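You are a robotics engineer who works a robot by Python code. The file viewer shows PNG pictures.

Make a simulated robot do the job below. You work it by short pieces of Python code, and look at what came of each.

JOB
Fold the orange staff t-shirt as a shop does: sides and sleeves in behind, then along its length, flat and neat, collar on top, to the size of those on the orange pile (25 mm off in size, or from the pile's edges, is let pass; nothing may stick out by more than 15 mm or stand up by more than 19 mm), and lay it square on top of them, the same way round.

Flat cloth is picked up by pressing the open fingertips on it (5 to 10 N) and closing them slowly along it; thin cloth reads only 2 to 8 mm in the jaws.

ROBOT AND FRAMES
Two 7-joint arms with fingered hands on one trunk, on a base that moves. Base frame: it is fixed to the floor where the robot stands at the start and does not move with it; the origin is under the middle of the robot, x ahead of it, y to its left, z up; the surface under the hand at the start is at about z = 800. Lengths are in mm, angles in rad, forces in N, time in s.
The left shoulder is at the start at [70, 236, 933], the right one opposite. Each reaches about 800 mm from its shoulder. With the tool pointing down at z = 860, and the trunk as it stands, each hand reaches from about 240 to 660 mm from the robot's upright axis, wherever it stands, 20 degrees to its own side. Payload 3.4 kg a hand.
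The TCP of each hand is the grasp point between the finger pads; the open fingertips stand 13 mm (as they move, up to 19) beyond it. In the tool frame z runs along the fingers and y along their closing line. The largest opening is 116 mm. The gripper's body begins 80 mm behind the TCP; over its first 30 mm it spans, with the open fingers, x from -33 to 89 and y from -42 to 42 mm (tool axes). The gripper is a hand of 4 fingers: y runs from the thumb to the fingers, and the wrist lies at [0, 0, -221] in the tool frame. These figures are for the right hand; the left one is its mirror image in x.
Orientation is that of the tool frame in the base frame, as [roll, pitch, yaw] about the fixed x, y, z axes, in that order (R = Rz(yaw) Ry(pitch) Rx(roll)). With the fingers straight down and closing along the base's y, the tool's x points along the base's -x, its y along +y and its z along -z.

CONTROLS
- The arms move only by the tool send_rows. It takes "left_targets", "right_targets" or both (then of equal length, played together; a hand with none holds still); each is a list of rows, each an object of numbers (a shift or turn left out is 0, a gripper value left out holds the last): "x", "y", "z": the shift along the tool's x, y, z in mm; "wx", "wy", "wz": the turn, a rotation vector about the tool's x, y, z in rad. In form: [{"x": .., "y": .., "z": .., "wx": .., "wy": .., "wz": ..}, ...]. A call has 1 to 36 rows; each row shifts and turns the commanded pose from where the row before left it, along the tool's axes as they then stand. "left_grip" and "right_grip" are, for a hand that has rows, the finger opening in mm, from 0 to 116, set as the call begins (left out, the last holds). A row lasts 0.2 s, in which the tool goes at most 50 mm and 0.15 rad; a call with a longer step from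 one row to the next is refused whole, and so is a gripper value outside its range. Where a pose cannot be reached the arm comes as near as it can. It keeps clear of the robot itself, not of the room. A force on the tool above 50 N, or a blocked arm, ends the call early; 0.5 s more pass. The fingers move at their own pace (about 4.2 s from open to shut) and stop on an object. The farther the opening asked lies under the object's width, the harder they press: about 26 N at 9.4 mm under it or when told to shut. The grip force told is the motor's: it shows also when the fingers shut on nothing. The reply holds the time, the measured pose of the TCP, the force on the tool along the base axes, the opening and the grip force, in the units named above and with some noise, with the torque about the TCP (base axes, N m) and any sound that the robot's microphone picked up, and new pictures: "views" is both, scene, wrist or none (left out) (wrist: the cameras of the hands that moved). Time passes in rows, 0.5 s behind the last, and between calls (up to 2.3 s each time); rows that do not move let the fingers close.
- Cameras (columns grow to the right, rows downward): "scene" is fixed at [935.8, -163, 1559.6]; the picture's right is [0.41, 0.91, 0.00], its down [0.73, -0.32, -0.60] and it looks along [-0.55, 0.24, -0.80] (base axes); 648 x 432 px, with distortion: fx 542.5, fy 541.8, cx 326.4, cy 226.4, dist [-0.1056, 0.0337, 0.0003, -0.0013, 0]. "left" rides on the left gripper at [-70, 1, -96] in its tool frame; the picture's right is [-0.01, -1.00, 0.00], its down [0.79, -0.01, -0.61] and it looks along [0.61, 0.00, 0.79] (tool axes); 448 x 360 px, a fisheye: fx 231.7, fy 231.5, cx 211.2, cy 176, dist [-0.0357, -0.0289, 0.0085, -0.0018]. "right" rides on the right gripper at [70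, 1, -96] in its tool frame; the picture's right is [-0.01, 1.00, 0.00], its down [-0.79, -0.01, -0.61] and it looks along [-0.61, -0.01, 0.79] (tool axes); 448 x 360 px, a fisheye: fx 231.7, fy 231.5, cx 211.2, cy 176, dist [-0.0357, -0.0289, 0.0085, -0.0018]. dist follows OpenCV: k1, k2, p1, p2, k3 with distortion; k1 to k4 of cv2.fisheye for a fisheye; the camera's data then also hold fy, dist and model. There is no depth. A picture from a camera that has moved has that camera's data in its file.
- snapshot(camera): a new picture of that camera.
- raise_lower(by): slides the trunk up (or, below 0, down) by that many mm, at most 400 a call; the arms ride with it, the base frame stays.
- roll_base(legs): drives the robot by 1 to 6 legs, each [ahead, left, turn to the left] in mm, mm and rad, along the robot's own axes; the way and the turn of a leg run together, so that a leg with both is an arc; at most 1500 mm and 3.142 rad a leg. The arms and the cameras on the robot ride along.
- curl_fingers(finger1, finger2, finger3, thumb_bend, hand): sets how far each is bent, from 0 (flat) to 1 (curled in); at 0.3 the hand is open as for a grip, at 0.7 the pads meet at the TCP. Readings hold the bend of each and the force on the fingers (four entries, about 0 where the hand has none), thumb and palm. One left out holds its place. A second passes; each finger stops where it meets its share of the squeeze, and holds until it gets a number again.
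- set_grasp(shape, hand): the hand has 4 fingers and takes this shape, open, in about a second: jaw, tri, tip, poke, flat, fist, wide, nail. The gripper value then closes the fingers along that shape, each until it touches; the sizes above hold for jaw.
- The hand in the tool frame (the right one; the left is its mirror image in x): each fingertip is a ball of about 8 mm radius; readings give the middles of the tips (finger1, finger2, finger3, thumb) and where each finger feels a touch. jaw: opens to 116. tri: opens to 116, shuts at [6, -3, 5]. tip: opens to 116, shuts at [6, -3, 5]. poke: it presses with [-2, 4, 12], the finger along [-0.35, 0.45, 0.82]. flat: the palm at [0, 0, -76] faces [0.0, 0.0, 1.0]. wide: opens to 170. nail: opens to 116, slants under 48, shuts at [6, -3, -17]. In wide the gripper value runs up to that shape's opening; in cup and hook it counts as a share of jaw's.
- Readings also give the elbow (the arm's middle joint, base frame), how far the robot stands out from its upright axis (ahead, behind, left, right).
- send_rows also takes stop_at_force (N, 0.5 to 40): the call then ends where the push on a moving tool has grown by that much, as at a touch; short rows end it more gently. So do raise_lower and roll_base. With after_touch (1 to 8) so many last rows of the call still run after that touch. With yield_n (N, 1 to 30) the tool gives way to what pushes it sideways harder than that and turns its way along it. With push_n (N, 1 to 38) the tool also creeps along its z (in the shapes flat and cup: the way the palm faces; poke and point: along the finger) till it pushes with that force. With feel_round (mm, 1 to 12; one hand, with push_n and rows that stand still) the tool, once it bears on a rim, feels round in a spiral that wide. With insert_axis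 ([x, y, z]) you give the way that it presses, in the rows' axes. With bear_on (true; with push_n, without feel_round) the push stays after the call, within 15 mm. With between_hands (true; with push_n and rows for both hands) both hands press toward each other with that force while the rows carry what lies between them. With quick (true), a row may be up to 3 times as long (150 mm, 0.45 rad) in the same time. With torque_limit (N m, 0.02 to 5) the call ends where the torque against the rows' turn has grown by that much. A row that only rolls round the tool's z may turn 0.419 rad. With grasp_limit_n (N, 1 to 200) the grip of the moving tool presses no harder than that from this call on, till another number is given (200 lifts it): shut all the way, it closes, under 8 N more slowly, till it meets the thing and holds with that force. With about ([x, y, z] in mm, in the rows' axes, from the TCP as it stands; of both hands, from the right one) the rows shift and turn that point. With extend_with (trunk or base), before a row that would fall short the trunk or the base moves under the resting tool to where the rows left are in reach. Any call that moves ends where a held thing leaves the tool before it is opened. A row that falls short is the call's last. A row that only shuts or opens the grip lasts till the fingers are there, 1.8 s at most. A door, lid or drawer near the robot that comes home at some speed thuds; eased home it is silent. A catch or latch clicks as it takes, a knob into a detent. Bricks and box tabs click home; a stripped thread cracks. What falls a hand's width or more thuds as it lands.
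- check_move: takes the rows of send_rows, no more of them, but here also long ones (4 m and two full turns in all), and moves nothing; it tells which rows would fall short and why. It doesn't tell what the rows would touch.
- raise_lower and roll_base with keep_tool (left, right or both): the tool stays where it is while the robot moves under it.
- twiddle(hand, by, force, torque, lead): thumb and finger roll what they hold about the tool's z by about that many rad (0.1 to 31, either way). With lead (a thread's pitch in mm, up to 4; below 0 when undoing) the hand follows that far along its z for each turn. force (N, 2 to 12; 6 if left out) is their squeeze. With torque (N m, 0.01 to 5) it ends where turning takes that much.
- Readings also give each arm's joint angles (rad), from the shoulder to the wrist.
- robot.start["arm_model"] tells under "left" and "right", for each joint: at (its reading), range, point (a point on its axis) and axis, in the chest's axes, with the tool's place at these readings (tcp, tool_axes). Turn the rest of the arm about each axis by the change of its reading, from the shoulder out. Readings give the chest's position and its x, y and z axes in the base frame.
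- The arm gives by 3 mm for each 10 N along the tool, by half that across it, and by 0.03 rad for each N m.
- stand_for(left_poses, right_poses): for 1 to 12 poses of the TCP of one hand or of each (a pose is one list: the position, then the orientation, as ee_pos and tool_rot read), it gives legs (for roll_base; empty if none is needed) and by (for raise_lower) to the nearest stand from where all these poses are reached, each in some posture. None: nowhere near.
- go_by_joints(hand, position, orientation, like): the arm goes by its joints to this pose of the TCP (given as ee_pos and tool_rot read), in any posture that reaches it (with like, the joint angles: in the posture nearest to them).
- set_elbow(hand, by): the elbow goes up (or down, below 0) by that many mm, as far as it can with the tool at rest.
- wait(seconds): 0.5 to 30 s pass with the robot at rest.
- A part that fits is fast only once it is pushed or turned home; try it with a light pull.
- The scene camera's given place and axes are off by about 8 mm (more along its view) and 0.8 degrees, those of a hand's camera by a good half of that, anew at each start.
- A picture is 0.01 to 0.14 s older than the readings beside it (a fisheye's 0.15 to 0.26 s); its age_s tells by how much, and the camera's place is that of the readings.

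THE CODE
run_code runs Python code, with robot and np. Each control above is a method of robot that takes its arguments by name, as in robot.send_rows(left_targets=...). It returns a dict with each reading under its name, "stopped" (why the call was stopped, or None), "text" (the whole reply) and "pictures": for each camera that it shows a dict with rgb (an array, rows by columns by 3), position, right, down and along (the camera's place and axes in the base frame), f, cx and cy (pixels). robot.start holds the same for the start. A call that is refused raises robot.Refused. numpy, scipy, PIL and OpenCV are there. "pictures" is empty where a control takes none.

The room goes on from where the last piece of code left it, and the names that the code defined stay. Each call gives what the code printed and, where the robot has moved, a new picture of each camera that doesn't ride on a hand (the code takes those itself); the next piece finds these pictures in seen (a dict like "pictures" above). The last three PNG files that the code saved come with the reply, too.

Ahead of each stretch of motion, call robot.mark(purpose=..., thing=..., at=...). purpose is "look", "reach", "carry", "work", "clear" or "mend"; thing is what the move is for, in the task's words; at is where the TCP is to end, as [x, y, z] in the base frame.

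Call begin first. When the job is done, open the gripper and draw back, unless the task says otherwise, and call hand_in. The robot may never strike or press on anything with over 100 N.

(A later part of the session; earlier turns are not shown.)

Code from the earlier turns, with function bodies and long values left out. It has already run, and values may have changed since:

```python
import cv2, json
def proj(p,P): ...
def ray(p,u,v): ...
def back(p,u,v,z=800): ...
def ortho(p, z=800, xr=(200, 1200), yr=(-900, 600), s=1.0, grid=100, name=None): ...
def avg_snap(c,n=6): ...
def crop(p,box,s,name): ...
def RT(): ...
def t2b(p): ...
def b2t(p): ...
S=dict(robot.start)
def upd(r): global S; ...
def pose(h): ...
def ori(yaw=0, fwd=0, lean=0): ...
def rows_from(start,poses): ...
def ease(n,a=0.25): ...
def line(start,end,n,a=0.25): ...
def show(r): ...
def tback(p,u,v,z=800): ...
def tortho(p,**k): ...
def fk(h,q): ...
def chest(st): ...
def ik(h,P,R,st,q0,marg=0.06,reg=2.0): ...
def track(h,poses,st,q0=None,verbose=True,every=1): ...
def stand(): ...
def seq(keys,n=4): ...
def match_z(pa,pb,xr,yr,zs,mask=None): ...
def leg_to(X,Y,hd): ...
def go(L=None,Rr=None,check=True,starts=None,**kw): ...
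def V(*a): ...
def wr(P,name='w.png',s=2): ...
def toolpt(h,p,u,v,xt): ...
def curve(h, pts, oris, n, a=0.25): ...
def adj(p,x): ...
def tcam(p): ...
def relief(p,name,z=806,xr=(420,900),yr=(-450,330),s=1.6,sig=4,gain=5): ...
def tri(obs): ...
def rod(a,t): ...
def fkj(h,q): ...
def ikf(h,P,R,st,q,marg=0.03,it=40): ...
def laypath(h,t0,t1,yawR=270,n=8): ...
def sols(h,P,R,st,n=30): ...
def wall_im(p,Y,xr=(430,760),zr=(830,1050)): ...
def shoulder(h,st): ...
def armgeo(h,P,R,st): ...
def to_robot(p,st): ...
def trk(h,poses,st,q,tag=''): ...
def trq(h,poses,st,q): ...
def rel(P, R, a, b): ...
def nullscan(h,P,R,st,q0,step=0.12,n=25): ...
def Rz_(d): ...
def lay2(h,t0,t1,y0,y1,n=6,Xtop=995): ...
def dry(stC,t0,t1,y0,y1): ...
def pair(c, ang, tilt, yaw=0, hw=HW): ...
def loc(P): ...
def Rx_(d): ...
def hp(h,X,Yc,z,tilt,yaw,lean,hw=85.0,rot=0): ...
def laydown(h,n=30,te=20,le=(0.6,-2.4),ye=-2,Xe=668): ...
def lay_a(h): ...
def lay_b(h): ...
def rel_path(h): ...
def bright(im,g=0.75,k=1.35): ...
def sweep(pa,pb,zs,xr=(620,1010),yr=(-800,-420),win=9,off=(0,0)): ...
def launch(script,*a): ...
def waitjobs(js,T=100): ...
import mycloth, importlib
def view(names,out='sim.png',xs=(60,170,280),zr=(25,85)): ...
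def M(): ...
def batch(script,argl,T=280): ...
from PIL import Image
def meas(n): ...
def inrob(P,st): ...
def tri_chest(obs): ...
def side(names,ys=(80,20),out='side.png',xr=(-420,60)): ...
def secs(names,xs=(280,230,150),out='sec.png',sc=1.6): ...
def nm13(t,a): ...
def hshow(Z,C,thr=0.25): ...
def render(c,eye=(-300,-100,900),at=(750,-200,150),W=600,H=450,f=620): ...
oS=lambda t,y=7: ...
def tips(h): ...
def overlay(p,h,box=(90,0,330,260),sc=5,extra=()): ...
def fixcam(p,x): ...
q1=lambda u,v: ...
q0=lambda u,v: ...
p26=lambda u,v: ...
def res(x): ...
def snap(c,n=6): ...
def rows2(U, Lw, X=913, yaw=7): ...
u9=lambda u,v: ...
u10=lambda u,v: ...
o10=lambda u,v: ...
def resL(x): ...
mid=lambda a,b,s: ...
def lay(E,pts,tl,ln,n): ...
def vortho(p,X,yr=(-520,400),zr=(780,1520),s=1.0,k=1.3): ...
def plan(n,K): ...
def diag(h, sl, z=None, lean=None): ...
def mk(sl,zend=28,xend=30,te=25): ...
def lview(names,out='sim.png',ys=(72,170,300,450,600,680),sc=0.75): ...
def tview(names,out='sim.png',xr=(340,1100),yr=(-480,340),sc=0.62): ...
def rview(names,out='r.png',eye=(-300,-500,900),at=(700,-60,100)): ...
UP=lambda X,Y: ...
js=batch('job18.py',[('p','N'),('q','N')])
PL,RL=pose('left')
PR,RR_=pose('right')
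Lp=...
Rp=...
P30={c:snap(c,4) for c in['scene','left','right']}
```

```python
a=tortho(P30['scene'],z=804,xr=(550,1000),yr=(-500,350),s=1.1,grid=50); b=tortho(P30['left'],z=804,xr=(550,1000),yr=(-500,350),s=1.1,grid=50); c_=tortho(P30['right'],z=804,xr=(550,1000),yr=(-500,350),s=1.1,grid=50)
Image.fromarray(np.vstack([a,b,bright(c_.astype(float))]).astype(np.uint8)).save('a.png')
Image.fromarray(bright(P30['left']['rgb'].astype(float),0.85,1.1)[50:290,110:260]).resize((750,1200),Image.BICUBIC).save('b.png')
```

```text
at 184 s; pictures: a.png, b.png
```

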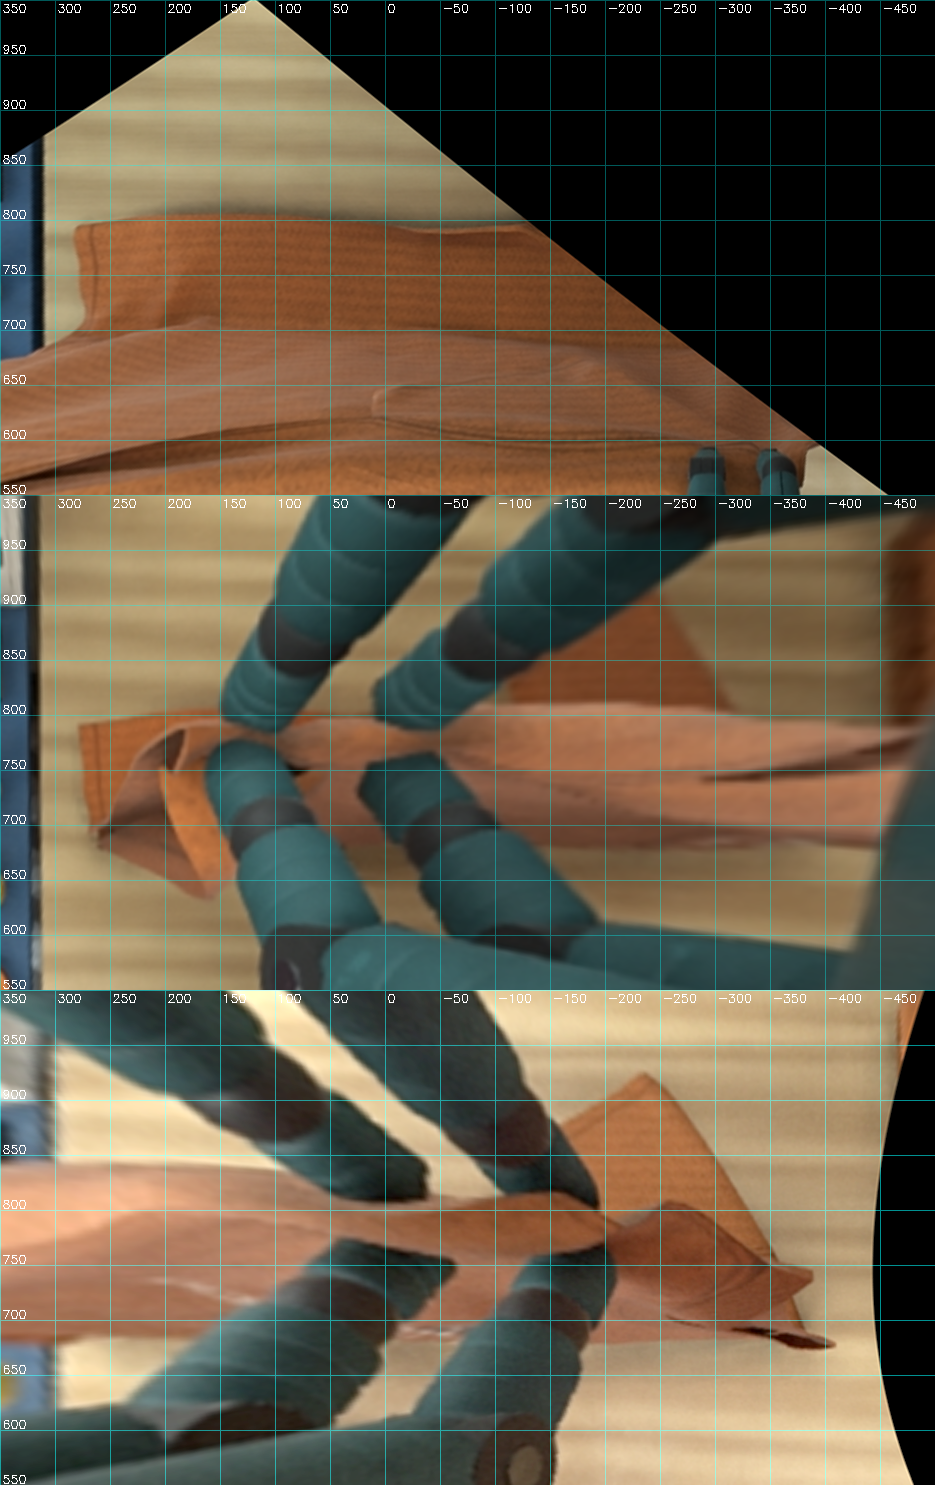

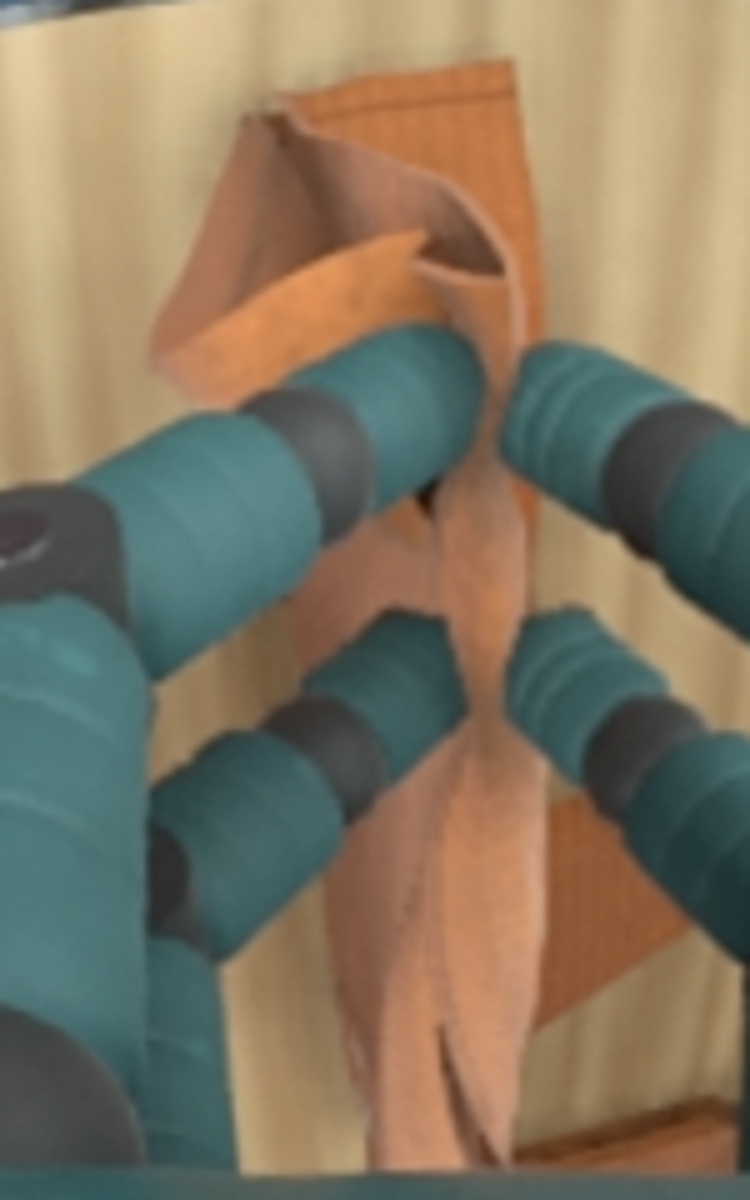

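```python
robot.mark(purpose='mend',thing='orange staff t-shirt',at=t2b([406,-343,828]).round().tolist())
PL,RL=pose('left'); PR,RR_=pose('right')
Lp=curve('left',[PL,V(612,241,1135),V(500,240,1030),V(384,240,915)],[RL,ori(90,14,6),ori(90,8,6),ori(90,0,6)],18,0.15)
Rp=curve('right',[PR,V(628,-341,1047),V(520,-341,942),V(406,-341,829)],[RR_,ori(90,16,5),ori(90,12,5),ori(90,8,3)],18,0.15)
print([int(np.linalg.norm(a[0]-b[0])) for a,b in zip(Lp,Rp)])
r=go(Lp,Rp)
def look(n=4,z=804,xr=(340,1000),yr=(-480,340),s=1.4):
    P={c:snap(c,n) for c in['scene','left','right']}
    for v in P.values(): v['rgb']=v['rgb'].astype(np.uint8)
    wr(P,'w.png',2); Image.fromarray(P['scene']['rgb']).resize((1296,864),Image.BICUBIC).save('s.png'); tortho(P['scene'],z=z,xr=xr,yr=yr,s=s,grid=50,name='a.png'); return P
P31=look()
```

```text
[588, 589, 589, 589, 589, 589, 589, 588, 588, 588, 588, 588, 588, 588, 587, 587, 587, 587]
stopped: None t 188.9
left T [384.8 240.3 914.9] z_t [-0.    0.11 -0.99] y_t [-1. -0.  0.] F [ 0.  -0.8 -0.7] w 0.0 gf 26.0 elb [ 348.  435. 1344.] q [0.902, 1.246, -2.147, 2.211, -2.712, 1.012, 1.471]
right T [ 406.4 -341.4  829.5] z_t [ 0.14  0.05 -0.99] y_t [-0.99  0.01 -0.14] F [0.5 0.3 0.7] w 0.0 gf 26.4 elb [ 241. -514. 1270.] q [-0.356, 1.038, -0.824, 1.852, -2.859, 0.724, 1.021]
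base T [206.7 -50.5] 0.3 chest z 1423.9 out [260.0, 260.0, 560.0, 540.0]
at 189 s; pictures: scene, w.png, s.png, a.png
```

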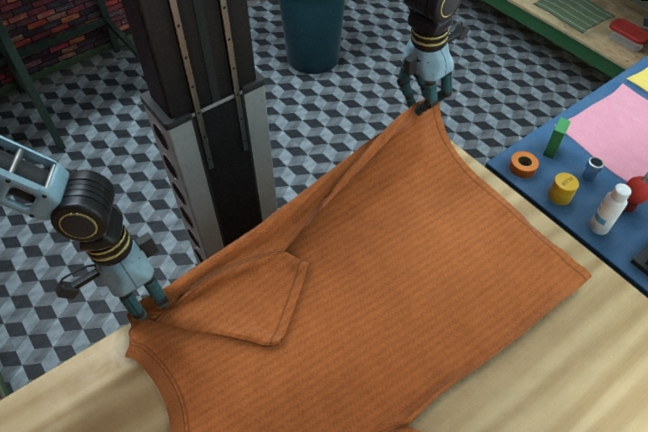

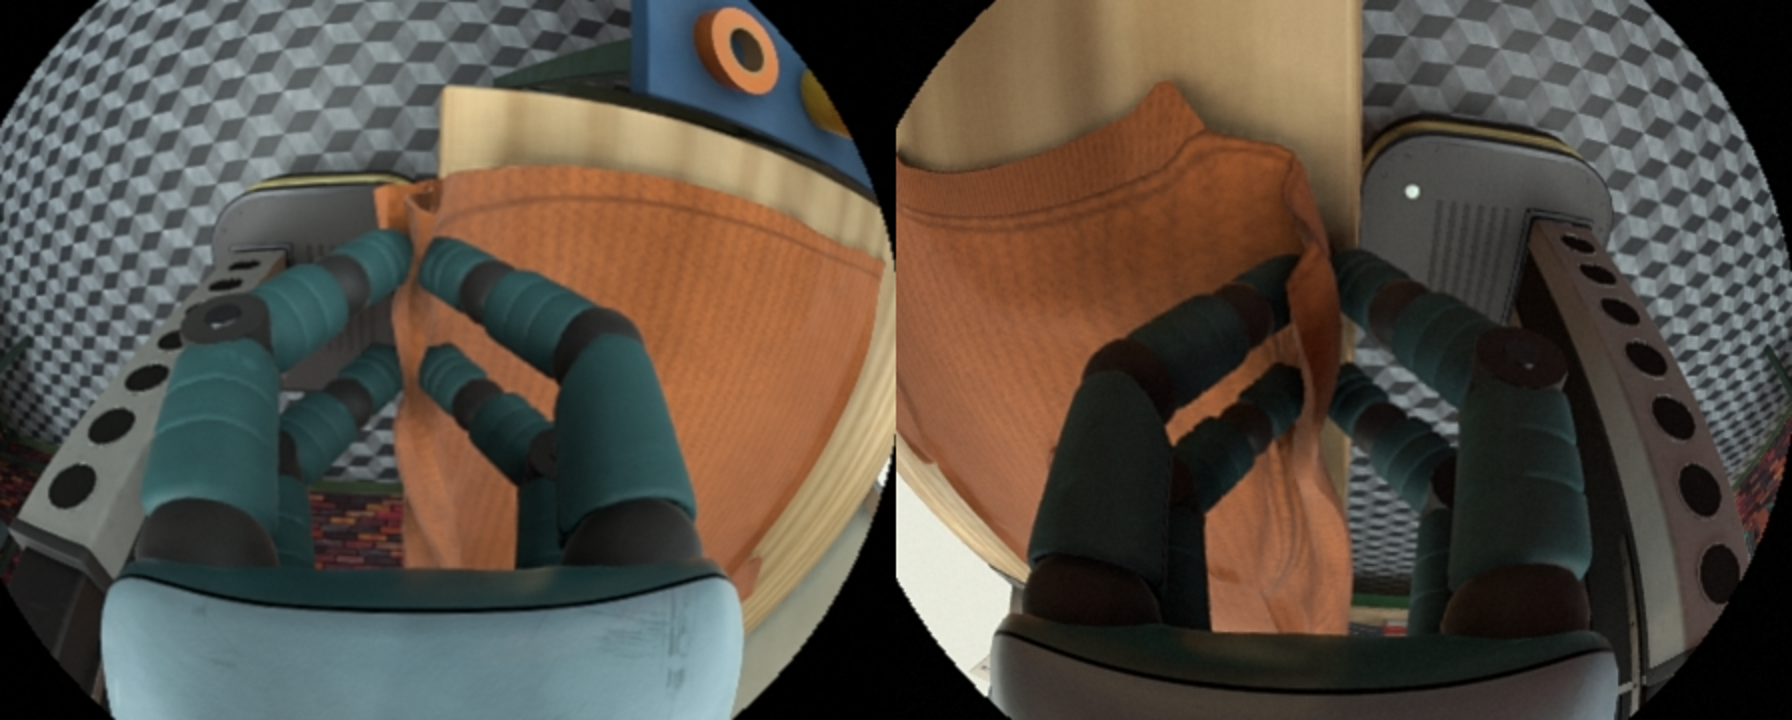

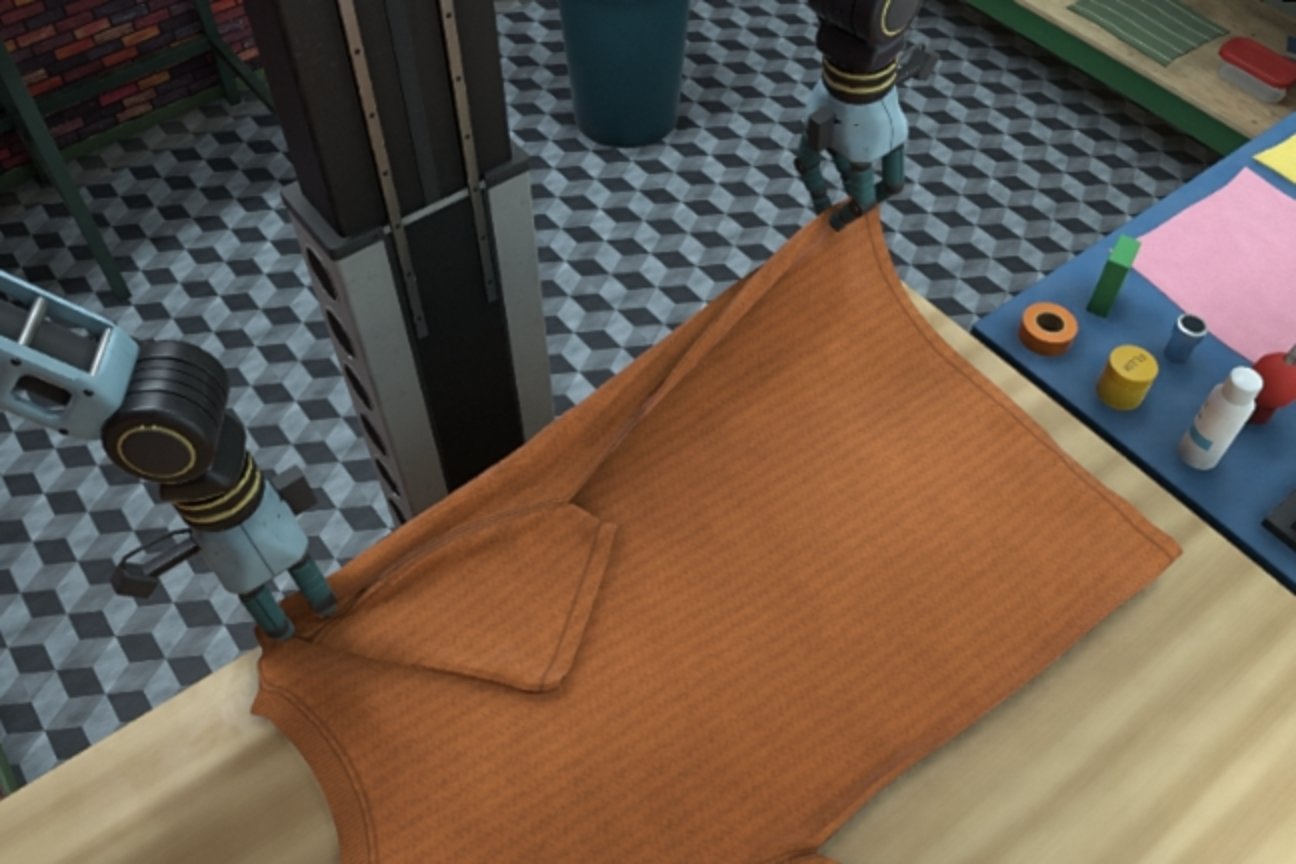

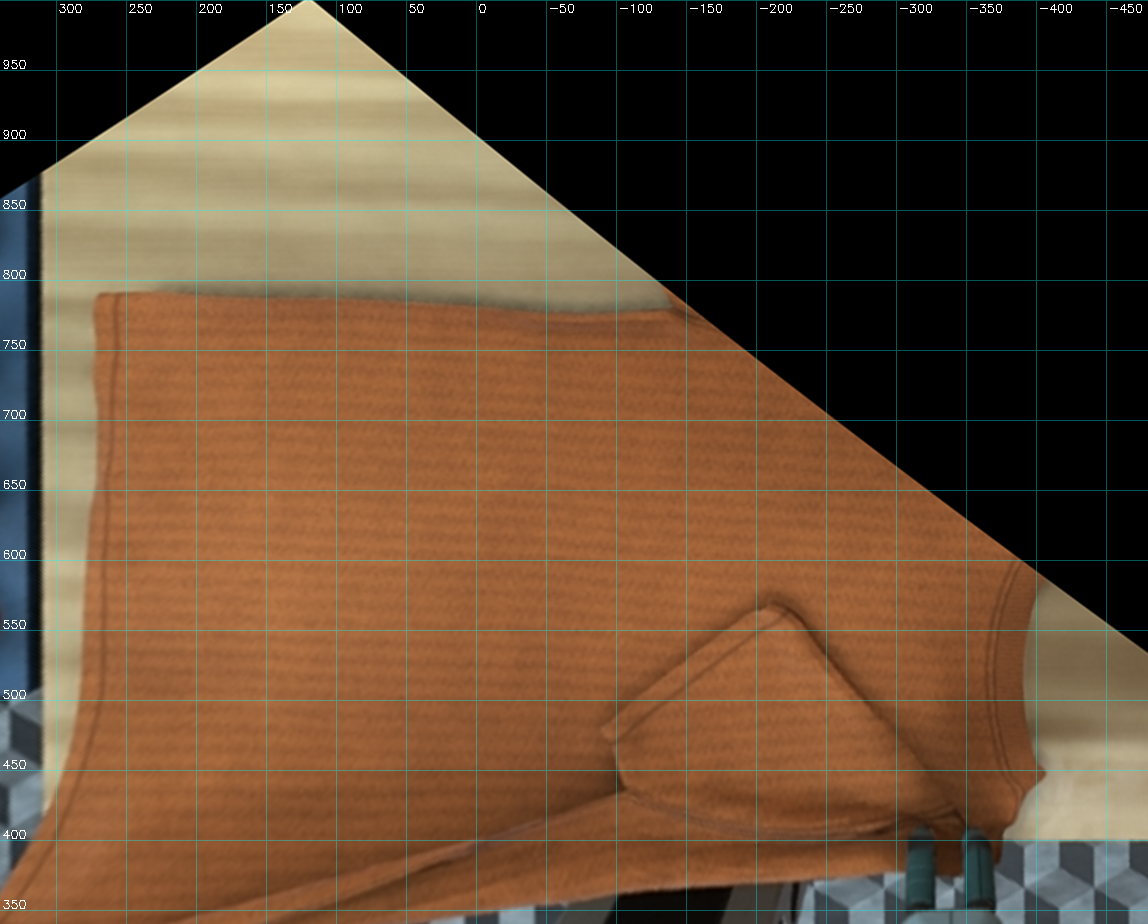

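```python
p=snap('scene',16); p['rgb']=p['rgb'].astype(np.uint8); PS31=p
Image.fromarray(bright(p['rgb'].astype(float),0.9,1.2)[230:380,110:330]).resize((1540,1050),Image.BICUBIC).save('a.png')
q=snap('right',10); q['rgb']=q['rgb'].astype(np.uint8); PR31=q
Image.fromarray(bright(q['rgb'].astype(float),0.75,1.5)[20:340,0:280]).resize((1120,1280),Image.BICUBIC).save('b.png')
print(tips('right').round(),tips('left').round())
```

```text
[[ 398. -361.  822.]
 [ 398. -323.  823.]
 [ 414. -323.  825.]
 [ 411. -359.  824.]] [[377. 259. 911.]
 [375. 222. 907.]
 [391. 222. 908.]
 [391. 258. 911.]]
at 189 s; pictures: a.png, b.png
```

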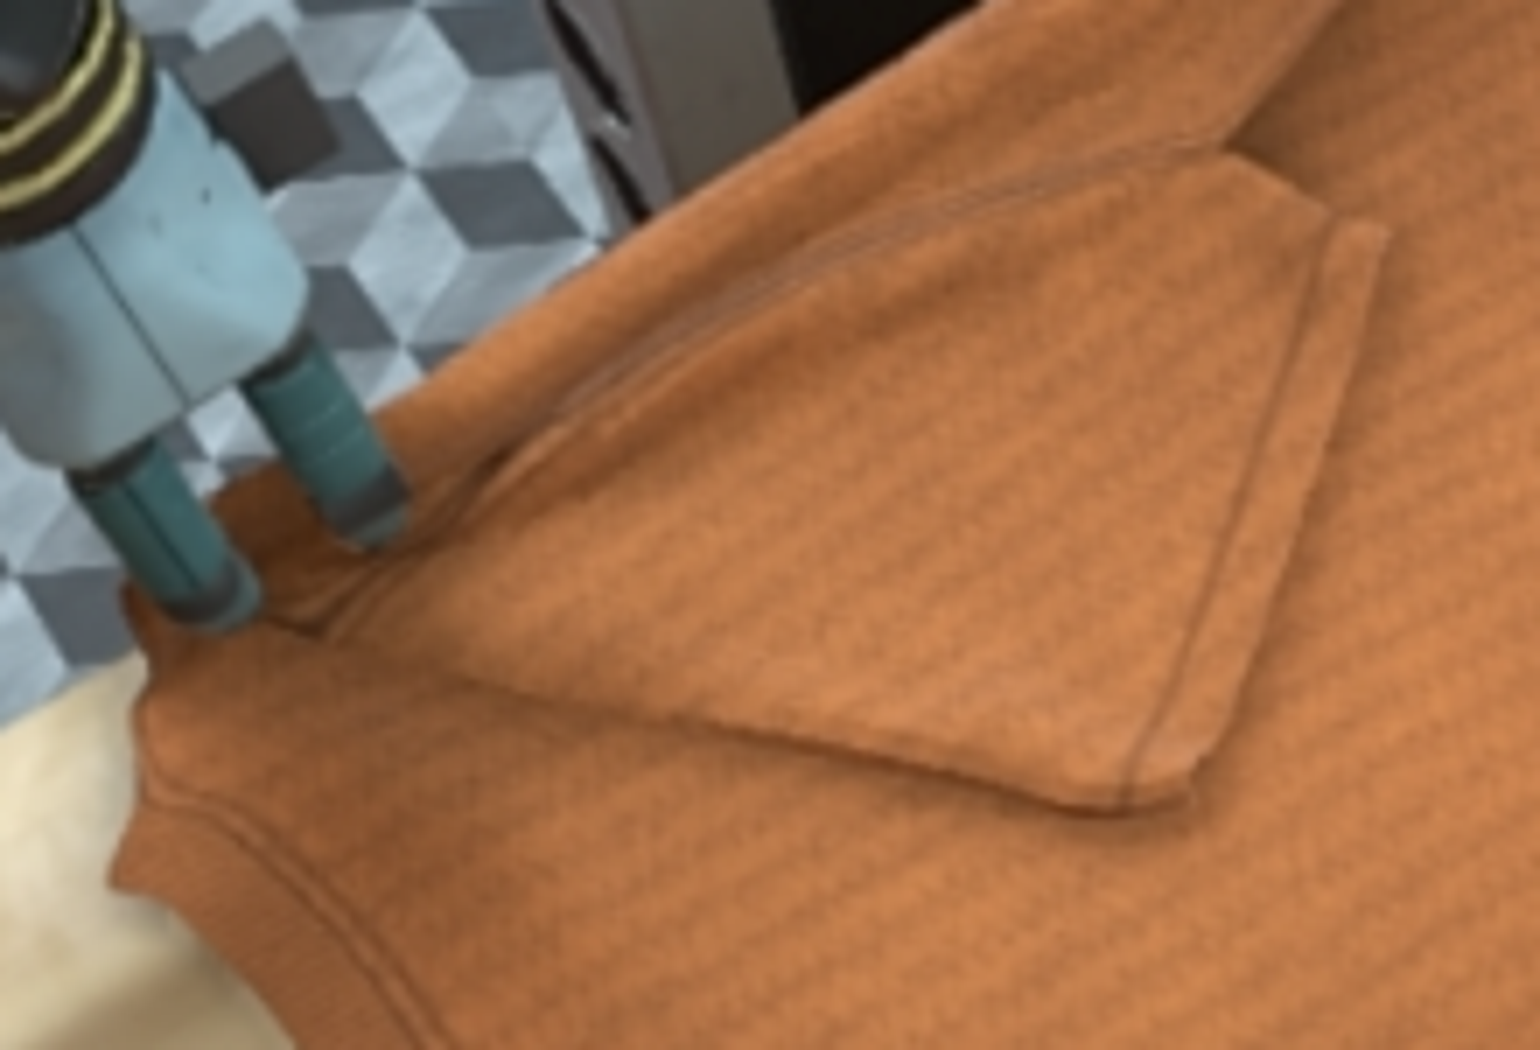

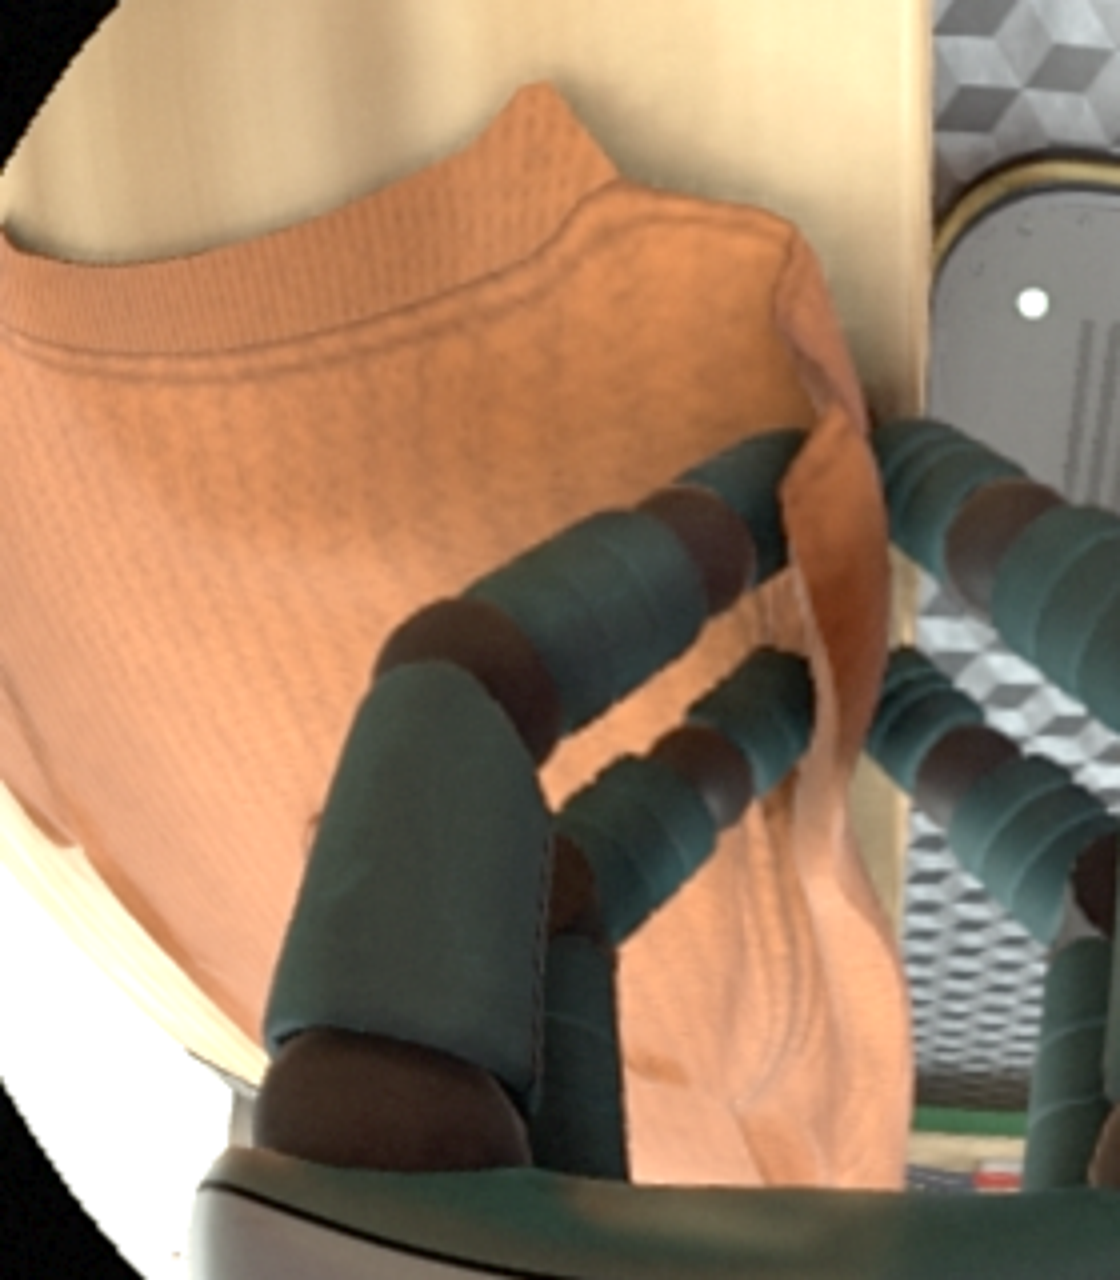

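```python
ql=snap('left',10); ql['rgb']=ql['rgb'].astype(np.uint8); PL31=ql
a=bright(tortho(PR31,z=805,xr=(360,700),yr=(-470,-130),s=2.5,grid=50).astype(float),0.8,1.4); b=bright(tortho(PS31,z=805,xr=(360,700),yr=(-470,-130),s=2.5,grid=50).astype(float),0.9,1.2)
Image.fromarray(np.hstack([a,b])).save('a.png')
a=bright(tortho(PL31,z=805,xr=(340,840),yr=(60,340),s=2,grid=50).astype(float),0.9,1.2); b=bright(tortho(PS31,z=805,xr=(340,840),yr=(60,340),s=2,grid=50).astype(float),0.9,1.2)
Image.fromarray(np.hstack([a,b])).save('b.png')
print(tri([(PS31,110+110/7,230+880/7),(PR31,535/4,20+85/4)]))
```

```text
(array([ 448.87050471, -408.22647263,  804.89217798]), [2.7, 2.7])
at 189 s; pictures: a.png, b.png
```

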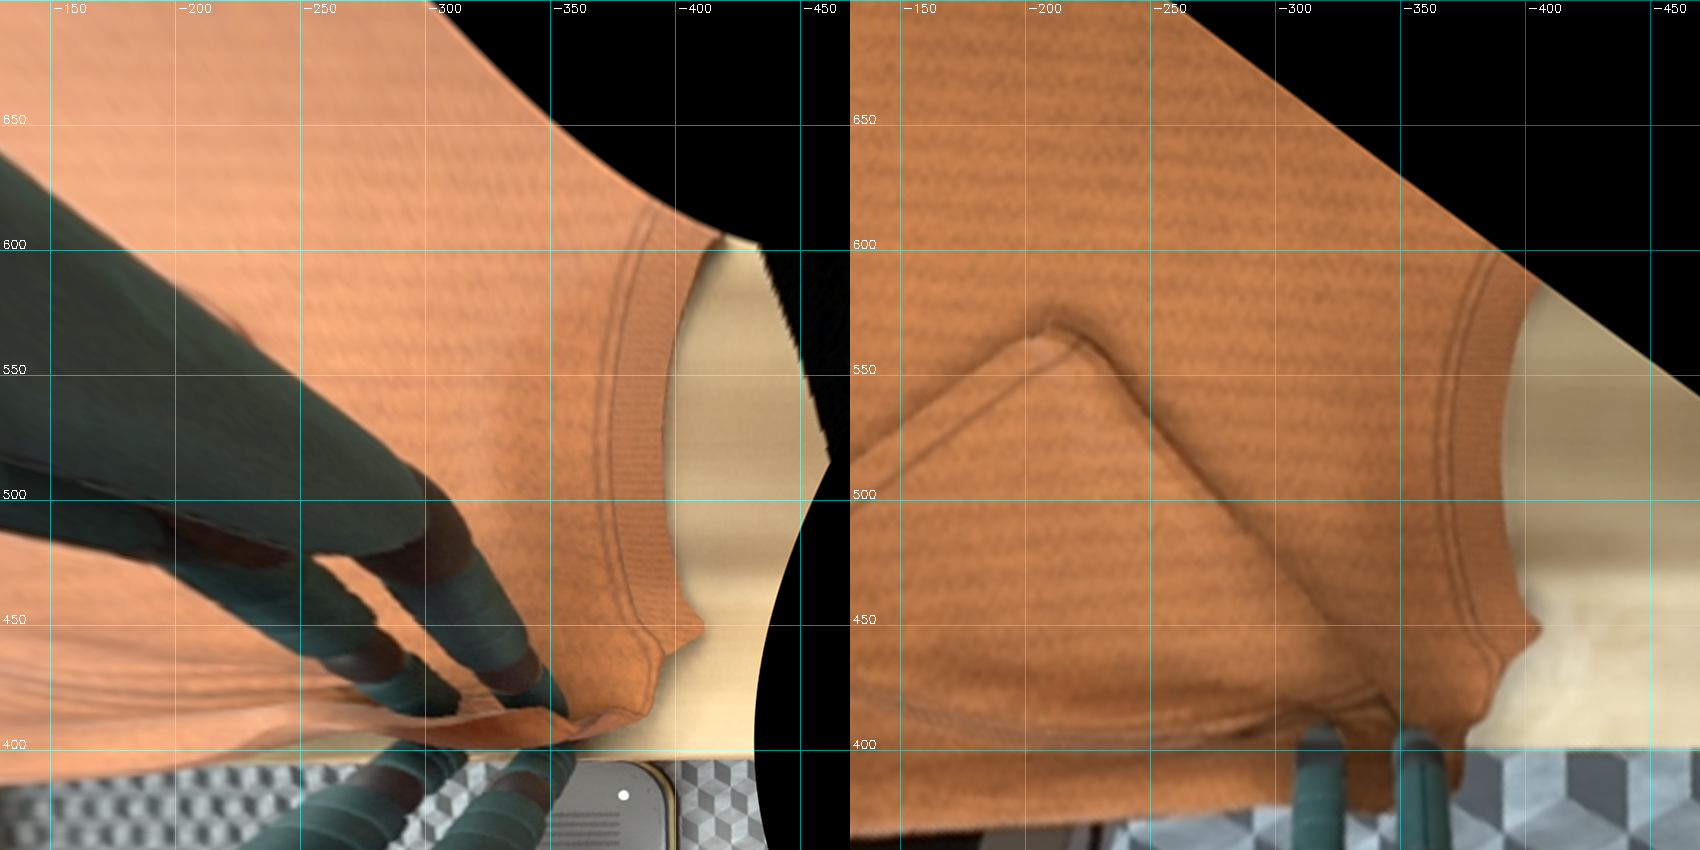

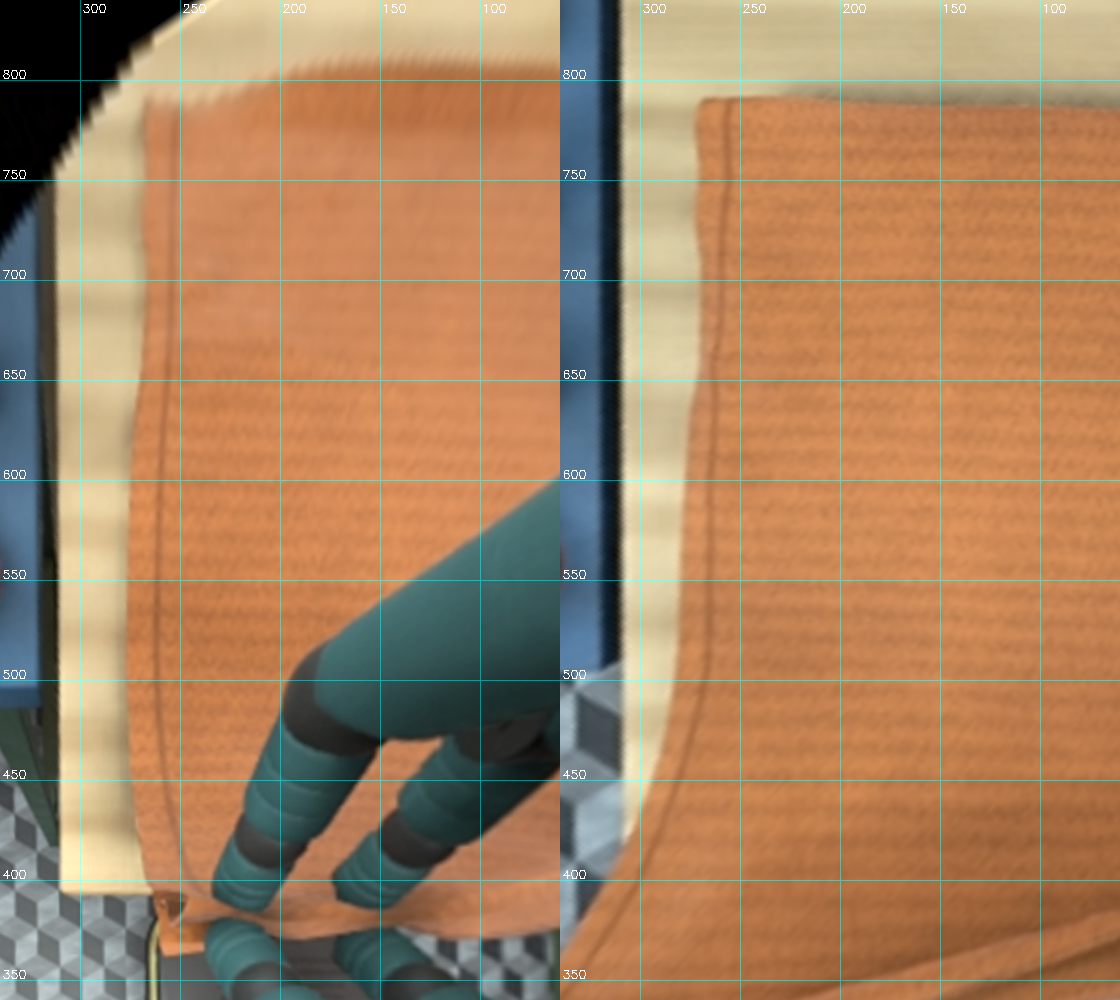

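```python
robot.mark(purpose='mend',thing='orange staff t-shirt',at=t2b([540,-212,856]).round().tolist())
PR,RR_=pose('right')
Rp=line((PR,RR_),(PR+V(-13,0,4),RR_),5,0)
Rp+=curve('right',[Rp[-1][0],V(394,-339,862),V(425,-312,884),V(500,-245,878),V(540,-212,856)],[RR_,RR_,ori(90,6,2),ori(90,2,0),ori(90)],13,0.2)
r=go(None,Rp,right_grip=58)
P32=look(6)
Image.fromarray(overlay(P32['right'],'right',box=(60,20,360,300),sc=4)).save('b.png')
```

```text
stopped: None t 193.0
left T [384.6 241.  914.8] z_t [-0.    0.11 -0.99] y_t [-1. -0.  0.] F [ 0.6 -0.4 -0.6] w 0.0 gf 26.2 elb [ 347.  436. 1343.] q [0.902, 1.25, -2.147, 2.217, -2.714, 1.014, 1.471]
right T [ 539.7 -212.1  855.5] z_t [ 0. -0. -1.] y_t [-1.  0. -0.] F [-0.5 -1.4 -0.2] w 58.3 gf 0.1 elb [ 322. -402. 1177.] q [0.101, 0.504, -0.826, 1.616, -2.719, 1.323, 0.764]
base T [206.7 -50.5] 0.3 chest z 1423.2 out [400.0, 260.0, 560.0, 420.0]
at 193 s; pictures: scene, s.png, a.png, b.png
```

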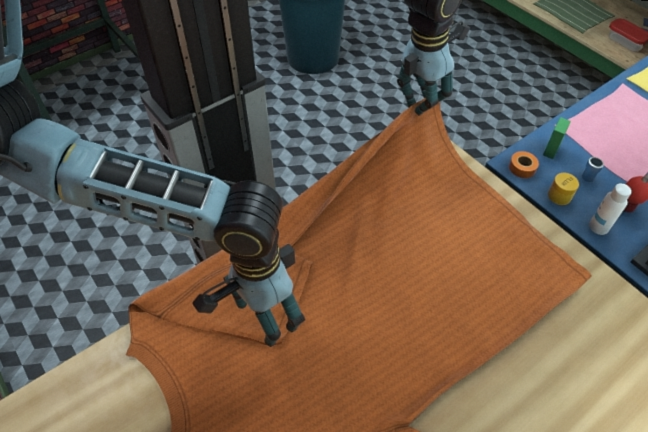

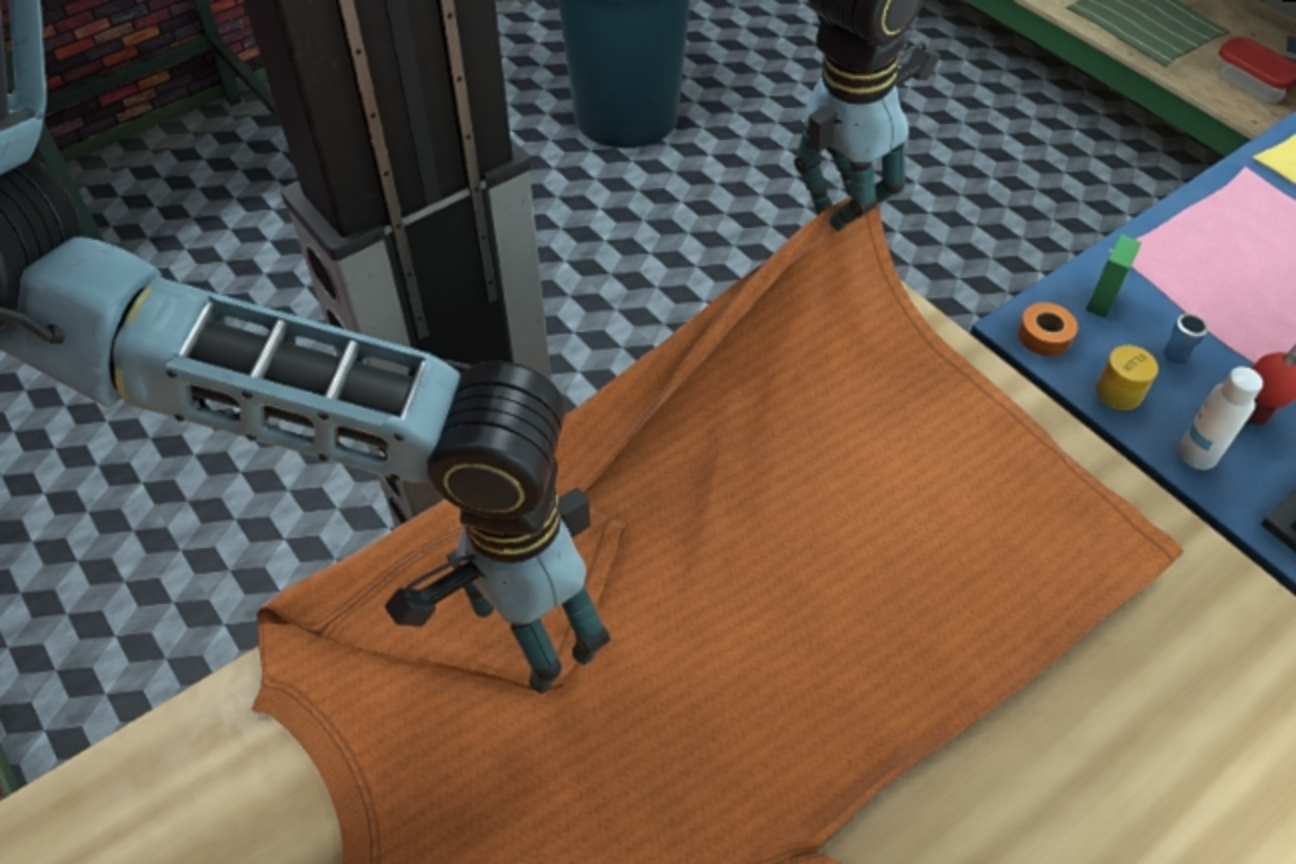

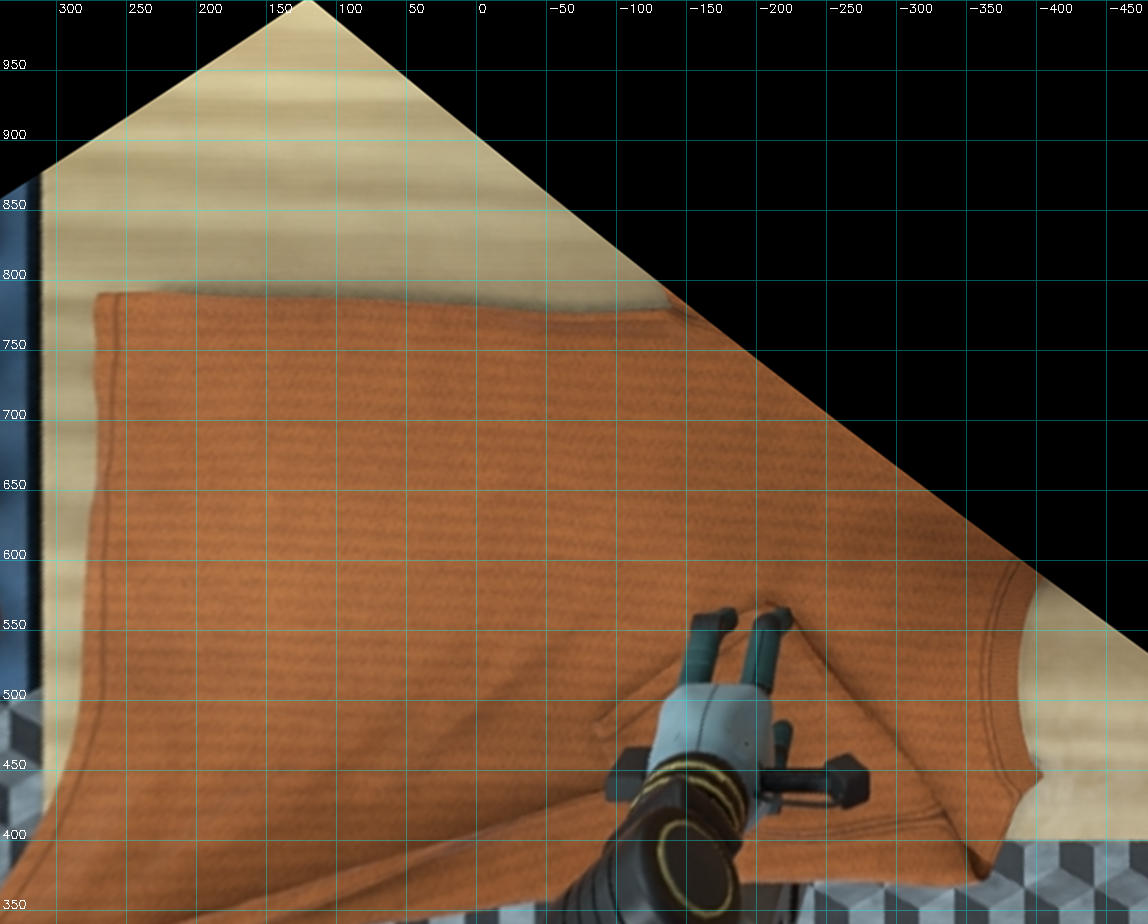

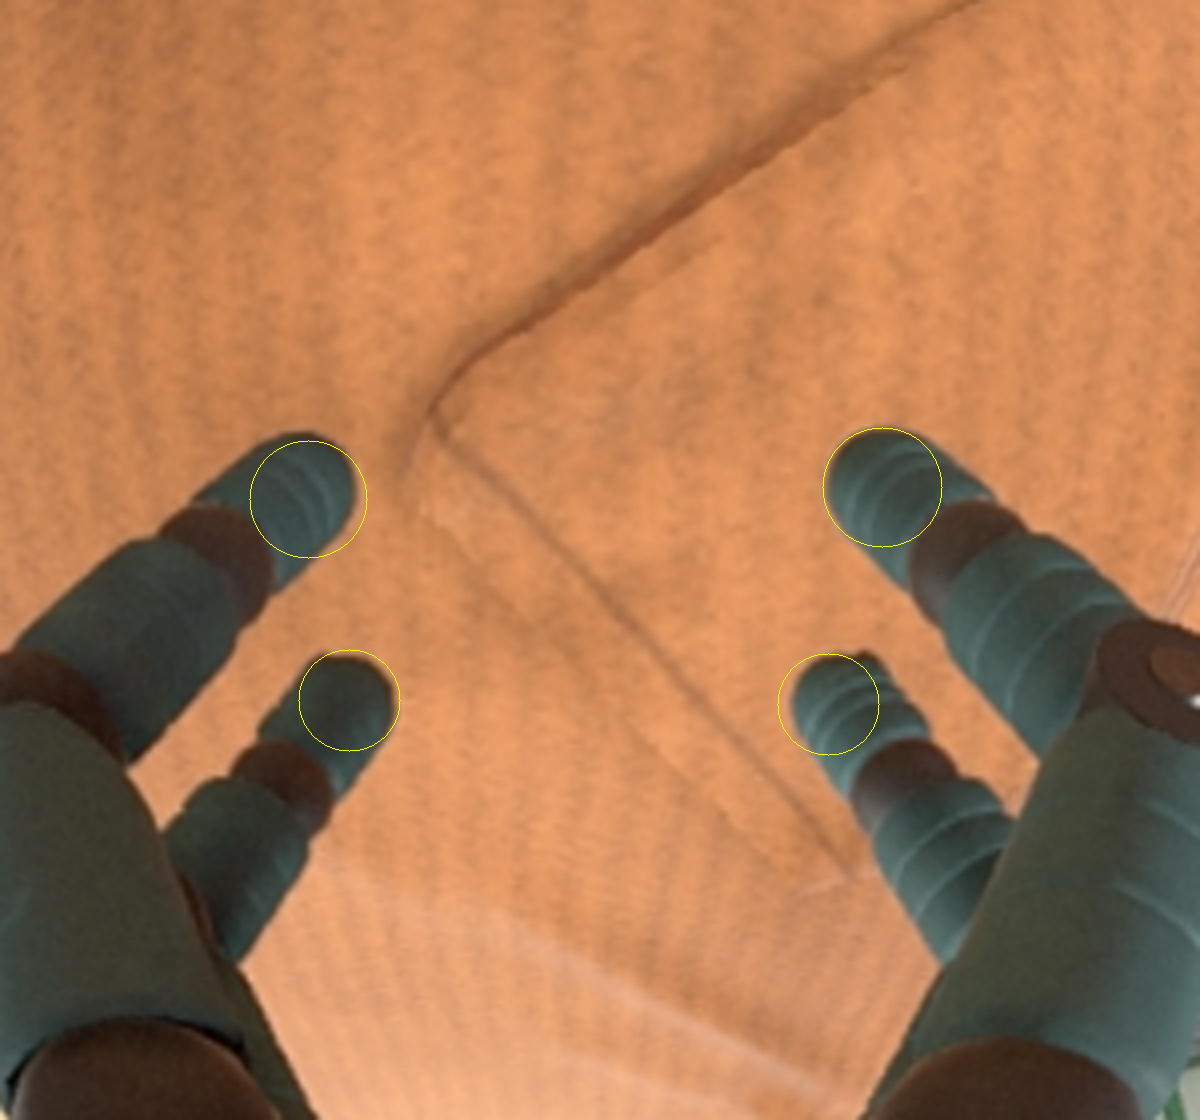

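```python
q=P32['right']
def zs(u,v): return (110+(u+.5)/7-.5,230+(v+.5)/7-.5)
def zw(u,v): return (60+(u+.5)/4-.5,20+(v+.5)/4-.5)
for n,a,b in[('stitch/top',(1128,803),(432,410)),('fold corner',(1205,757),(420,512))]:
    X,e=tri([(PS31,*zs(*a)),(q,*zw(*b))]); print(n,X.round(1),e)
ims=[bright(tortho(p,z=z,xr=(480,620),yr=(-290,-130),s=4.5,grid=20).astype(float),0.85,1.3) for p,z in[(q,814),(PS31,814)]]
Image.fromarray(np.hstack(ims)).save('a.png'); print(tips('right').round(1))
```

```text
stitch/top [ 567.  -222.9  810.8] [0.8, 0.8]
fold corner [ 570.1 -204.7  814.8] [1.0, 1.0]
[[ 501.4 -231.3  851.6]
 [ 503.1 -192.7  850.5]
 [ 577.  -193.6  851.3]
 [ 576.6 -229.3  851.7]]
at 193 s; pictures: a.png
```

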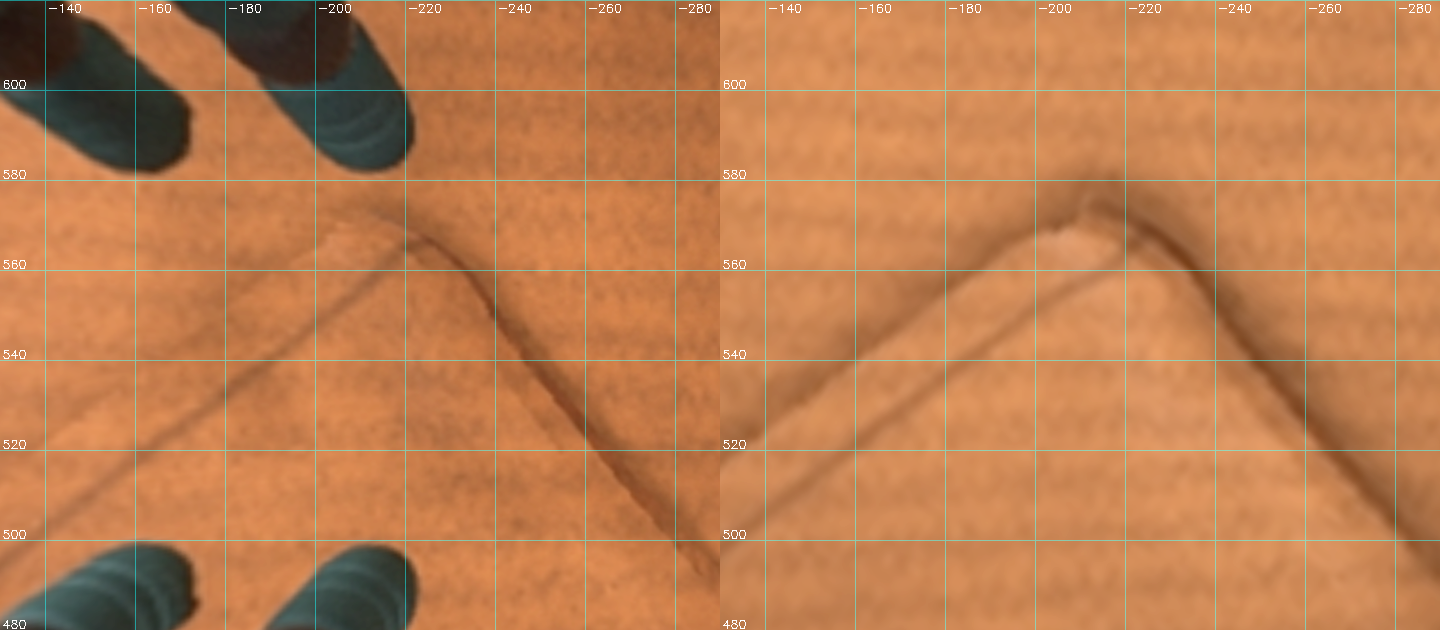

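```python
robot.mark(purpose='mend',thing='orange staff t-shirt',at=t2b([542,-212,822]).round().tolist())
Rp=line(pose('right'),(V(542,-212,824),ori(90)),4,0); Rp+=[Rp[-1]]*3
r=go(None,Rp)
print(tips('right').round(1),S['right_finger forces'])
q=snap('right',6); Image.fromarray(overlay(q,'right',box=(60,20,360,300),sc=4)).save('b.png')
```

```text
stopped: None t 194.4
left T [384.9 240.8 914.8] z_t [-0.    0.11 -0.99] y_t [-1. -0.  0.] F [ 0.3 -0.6 -0.7] w 0.0 gf 26.2 elb [ 348.  435. 1344.] q [0.901, 1.246, -2.147, 2.211, -2.714, 1.012, 1.473]
right T [ 541.8 -211.8  823.6] z_t [-0.01  0.   -1.  ] y_t [-1.    0.    0.01] F [ 0.1 -0.4  0.3] w 58.3 gf 0.1 elb [ 335. -394. 1177.] q [0.161, 0.476, -0.904, 1.459, -2.688, 1.211, 0.764]
base T [206.7 -50.5] 0.3 chest z 1424.1 out [400.0, 260.0, 560.0, 420.0]
[[ 503.5 -231.1  819.9]
 [ 505.1 -192.5  818.9]
 [ 579.1 -193.4  819.2]
 [ 578.7 -229.1  819.5]] [0.0, 0.1, 0.1, 0.1, 0.0, 0.1]
at 194 s; pictures: scene, b.png
```

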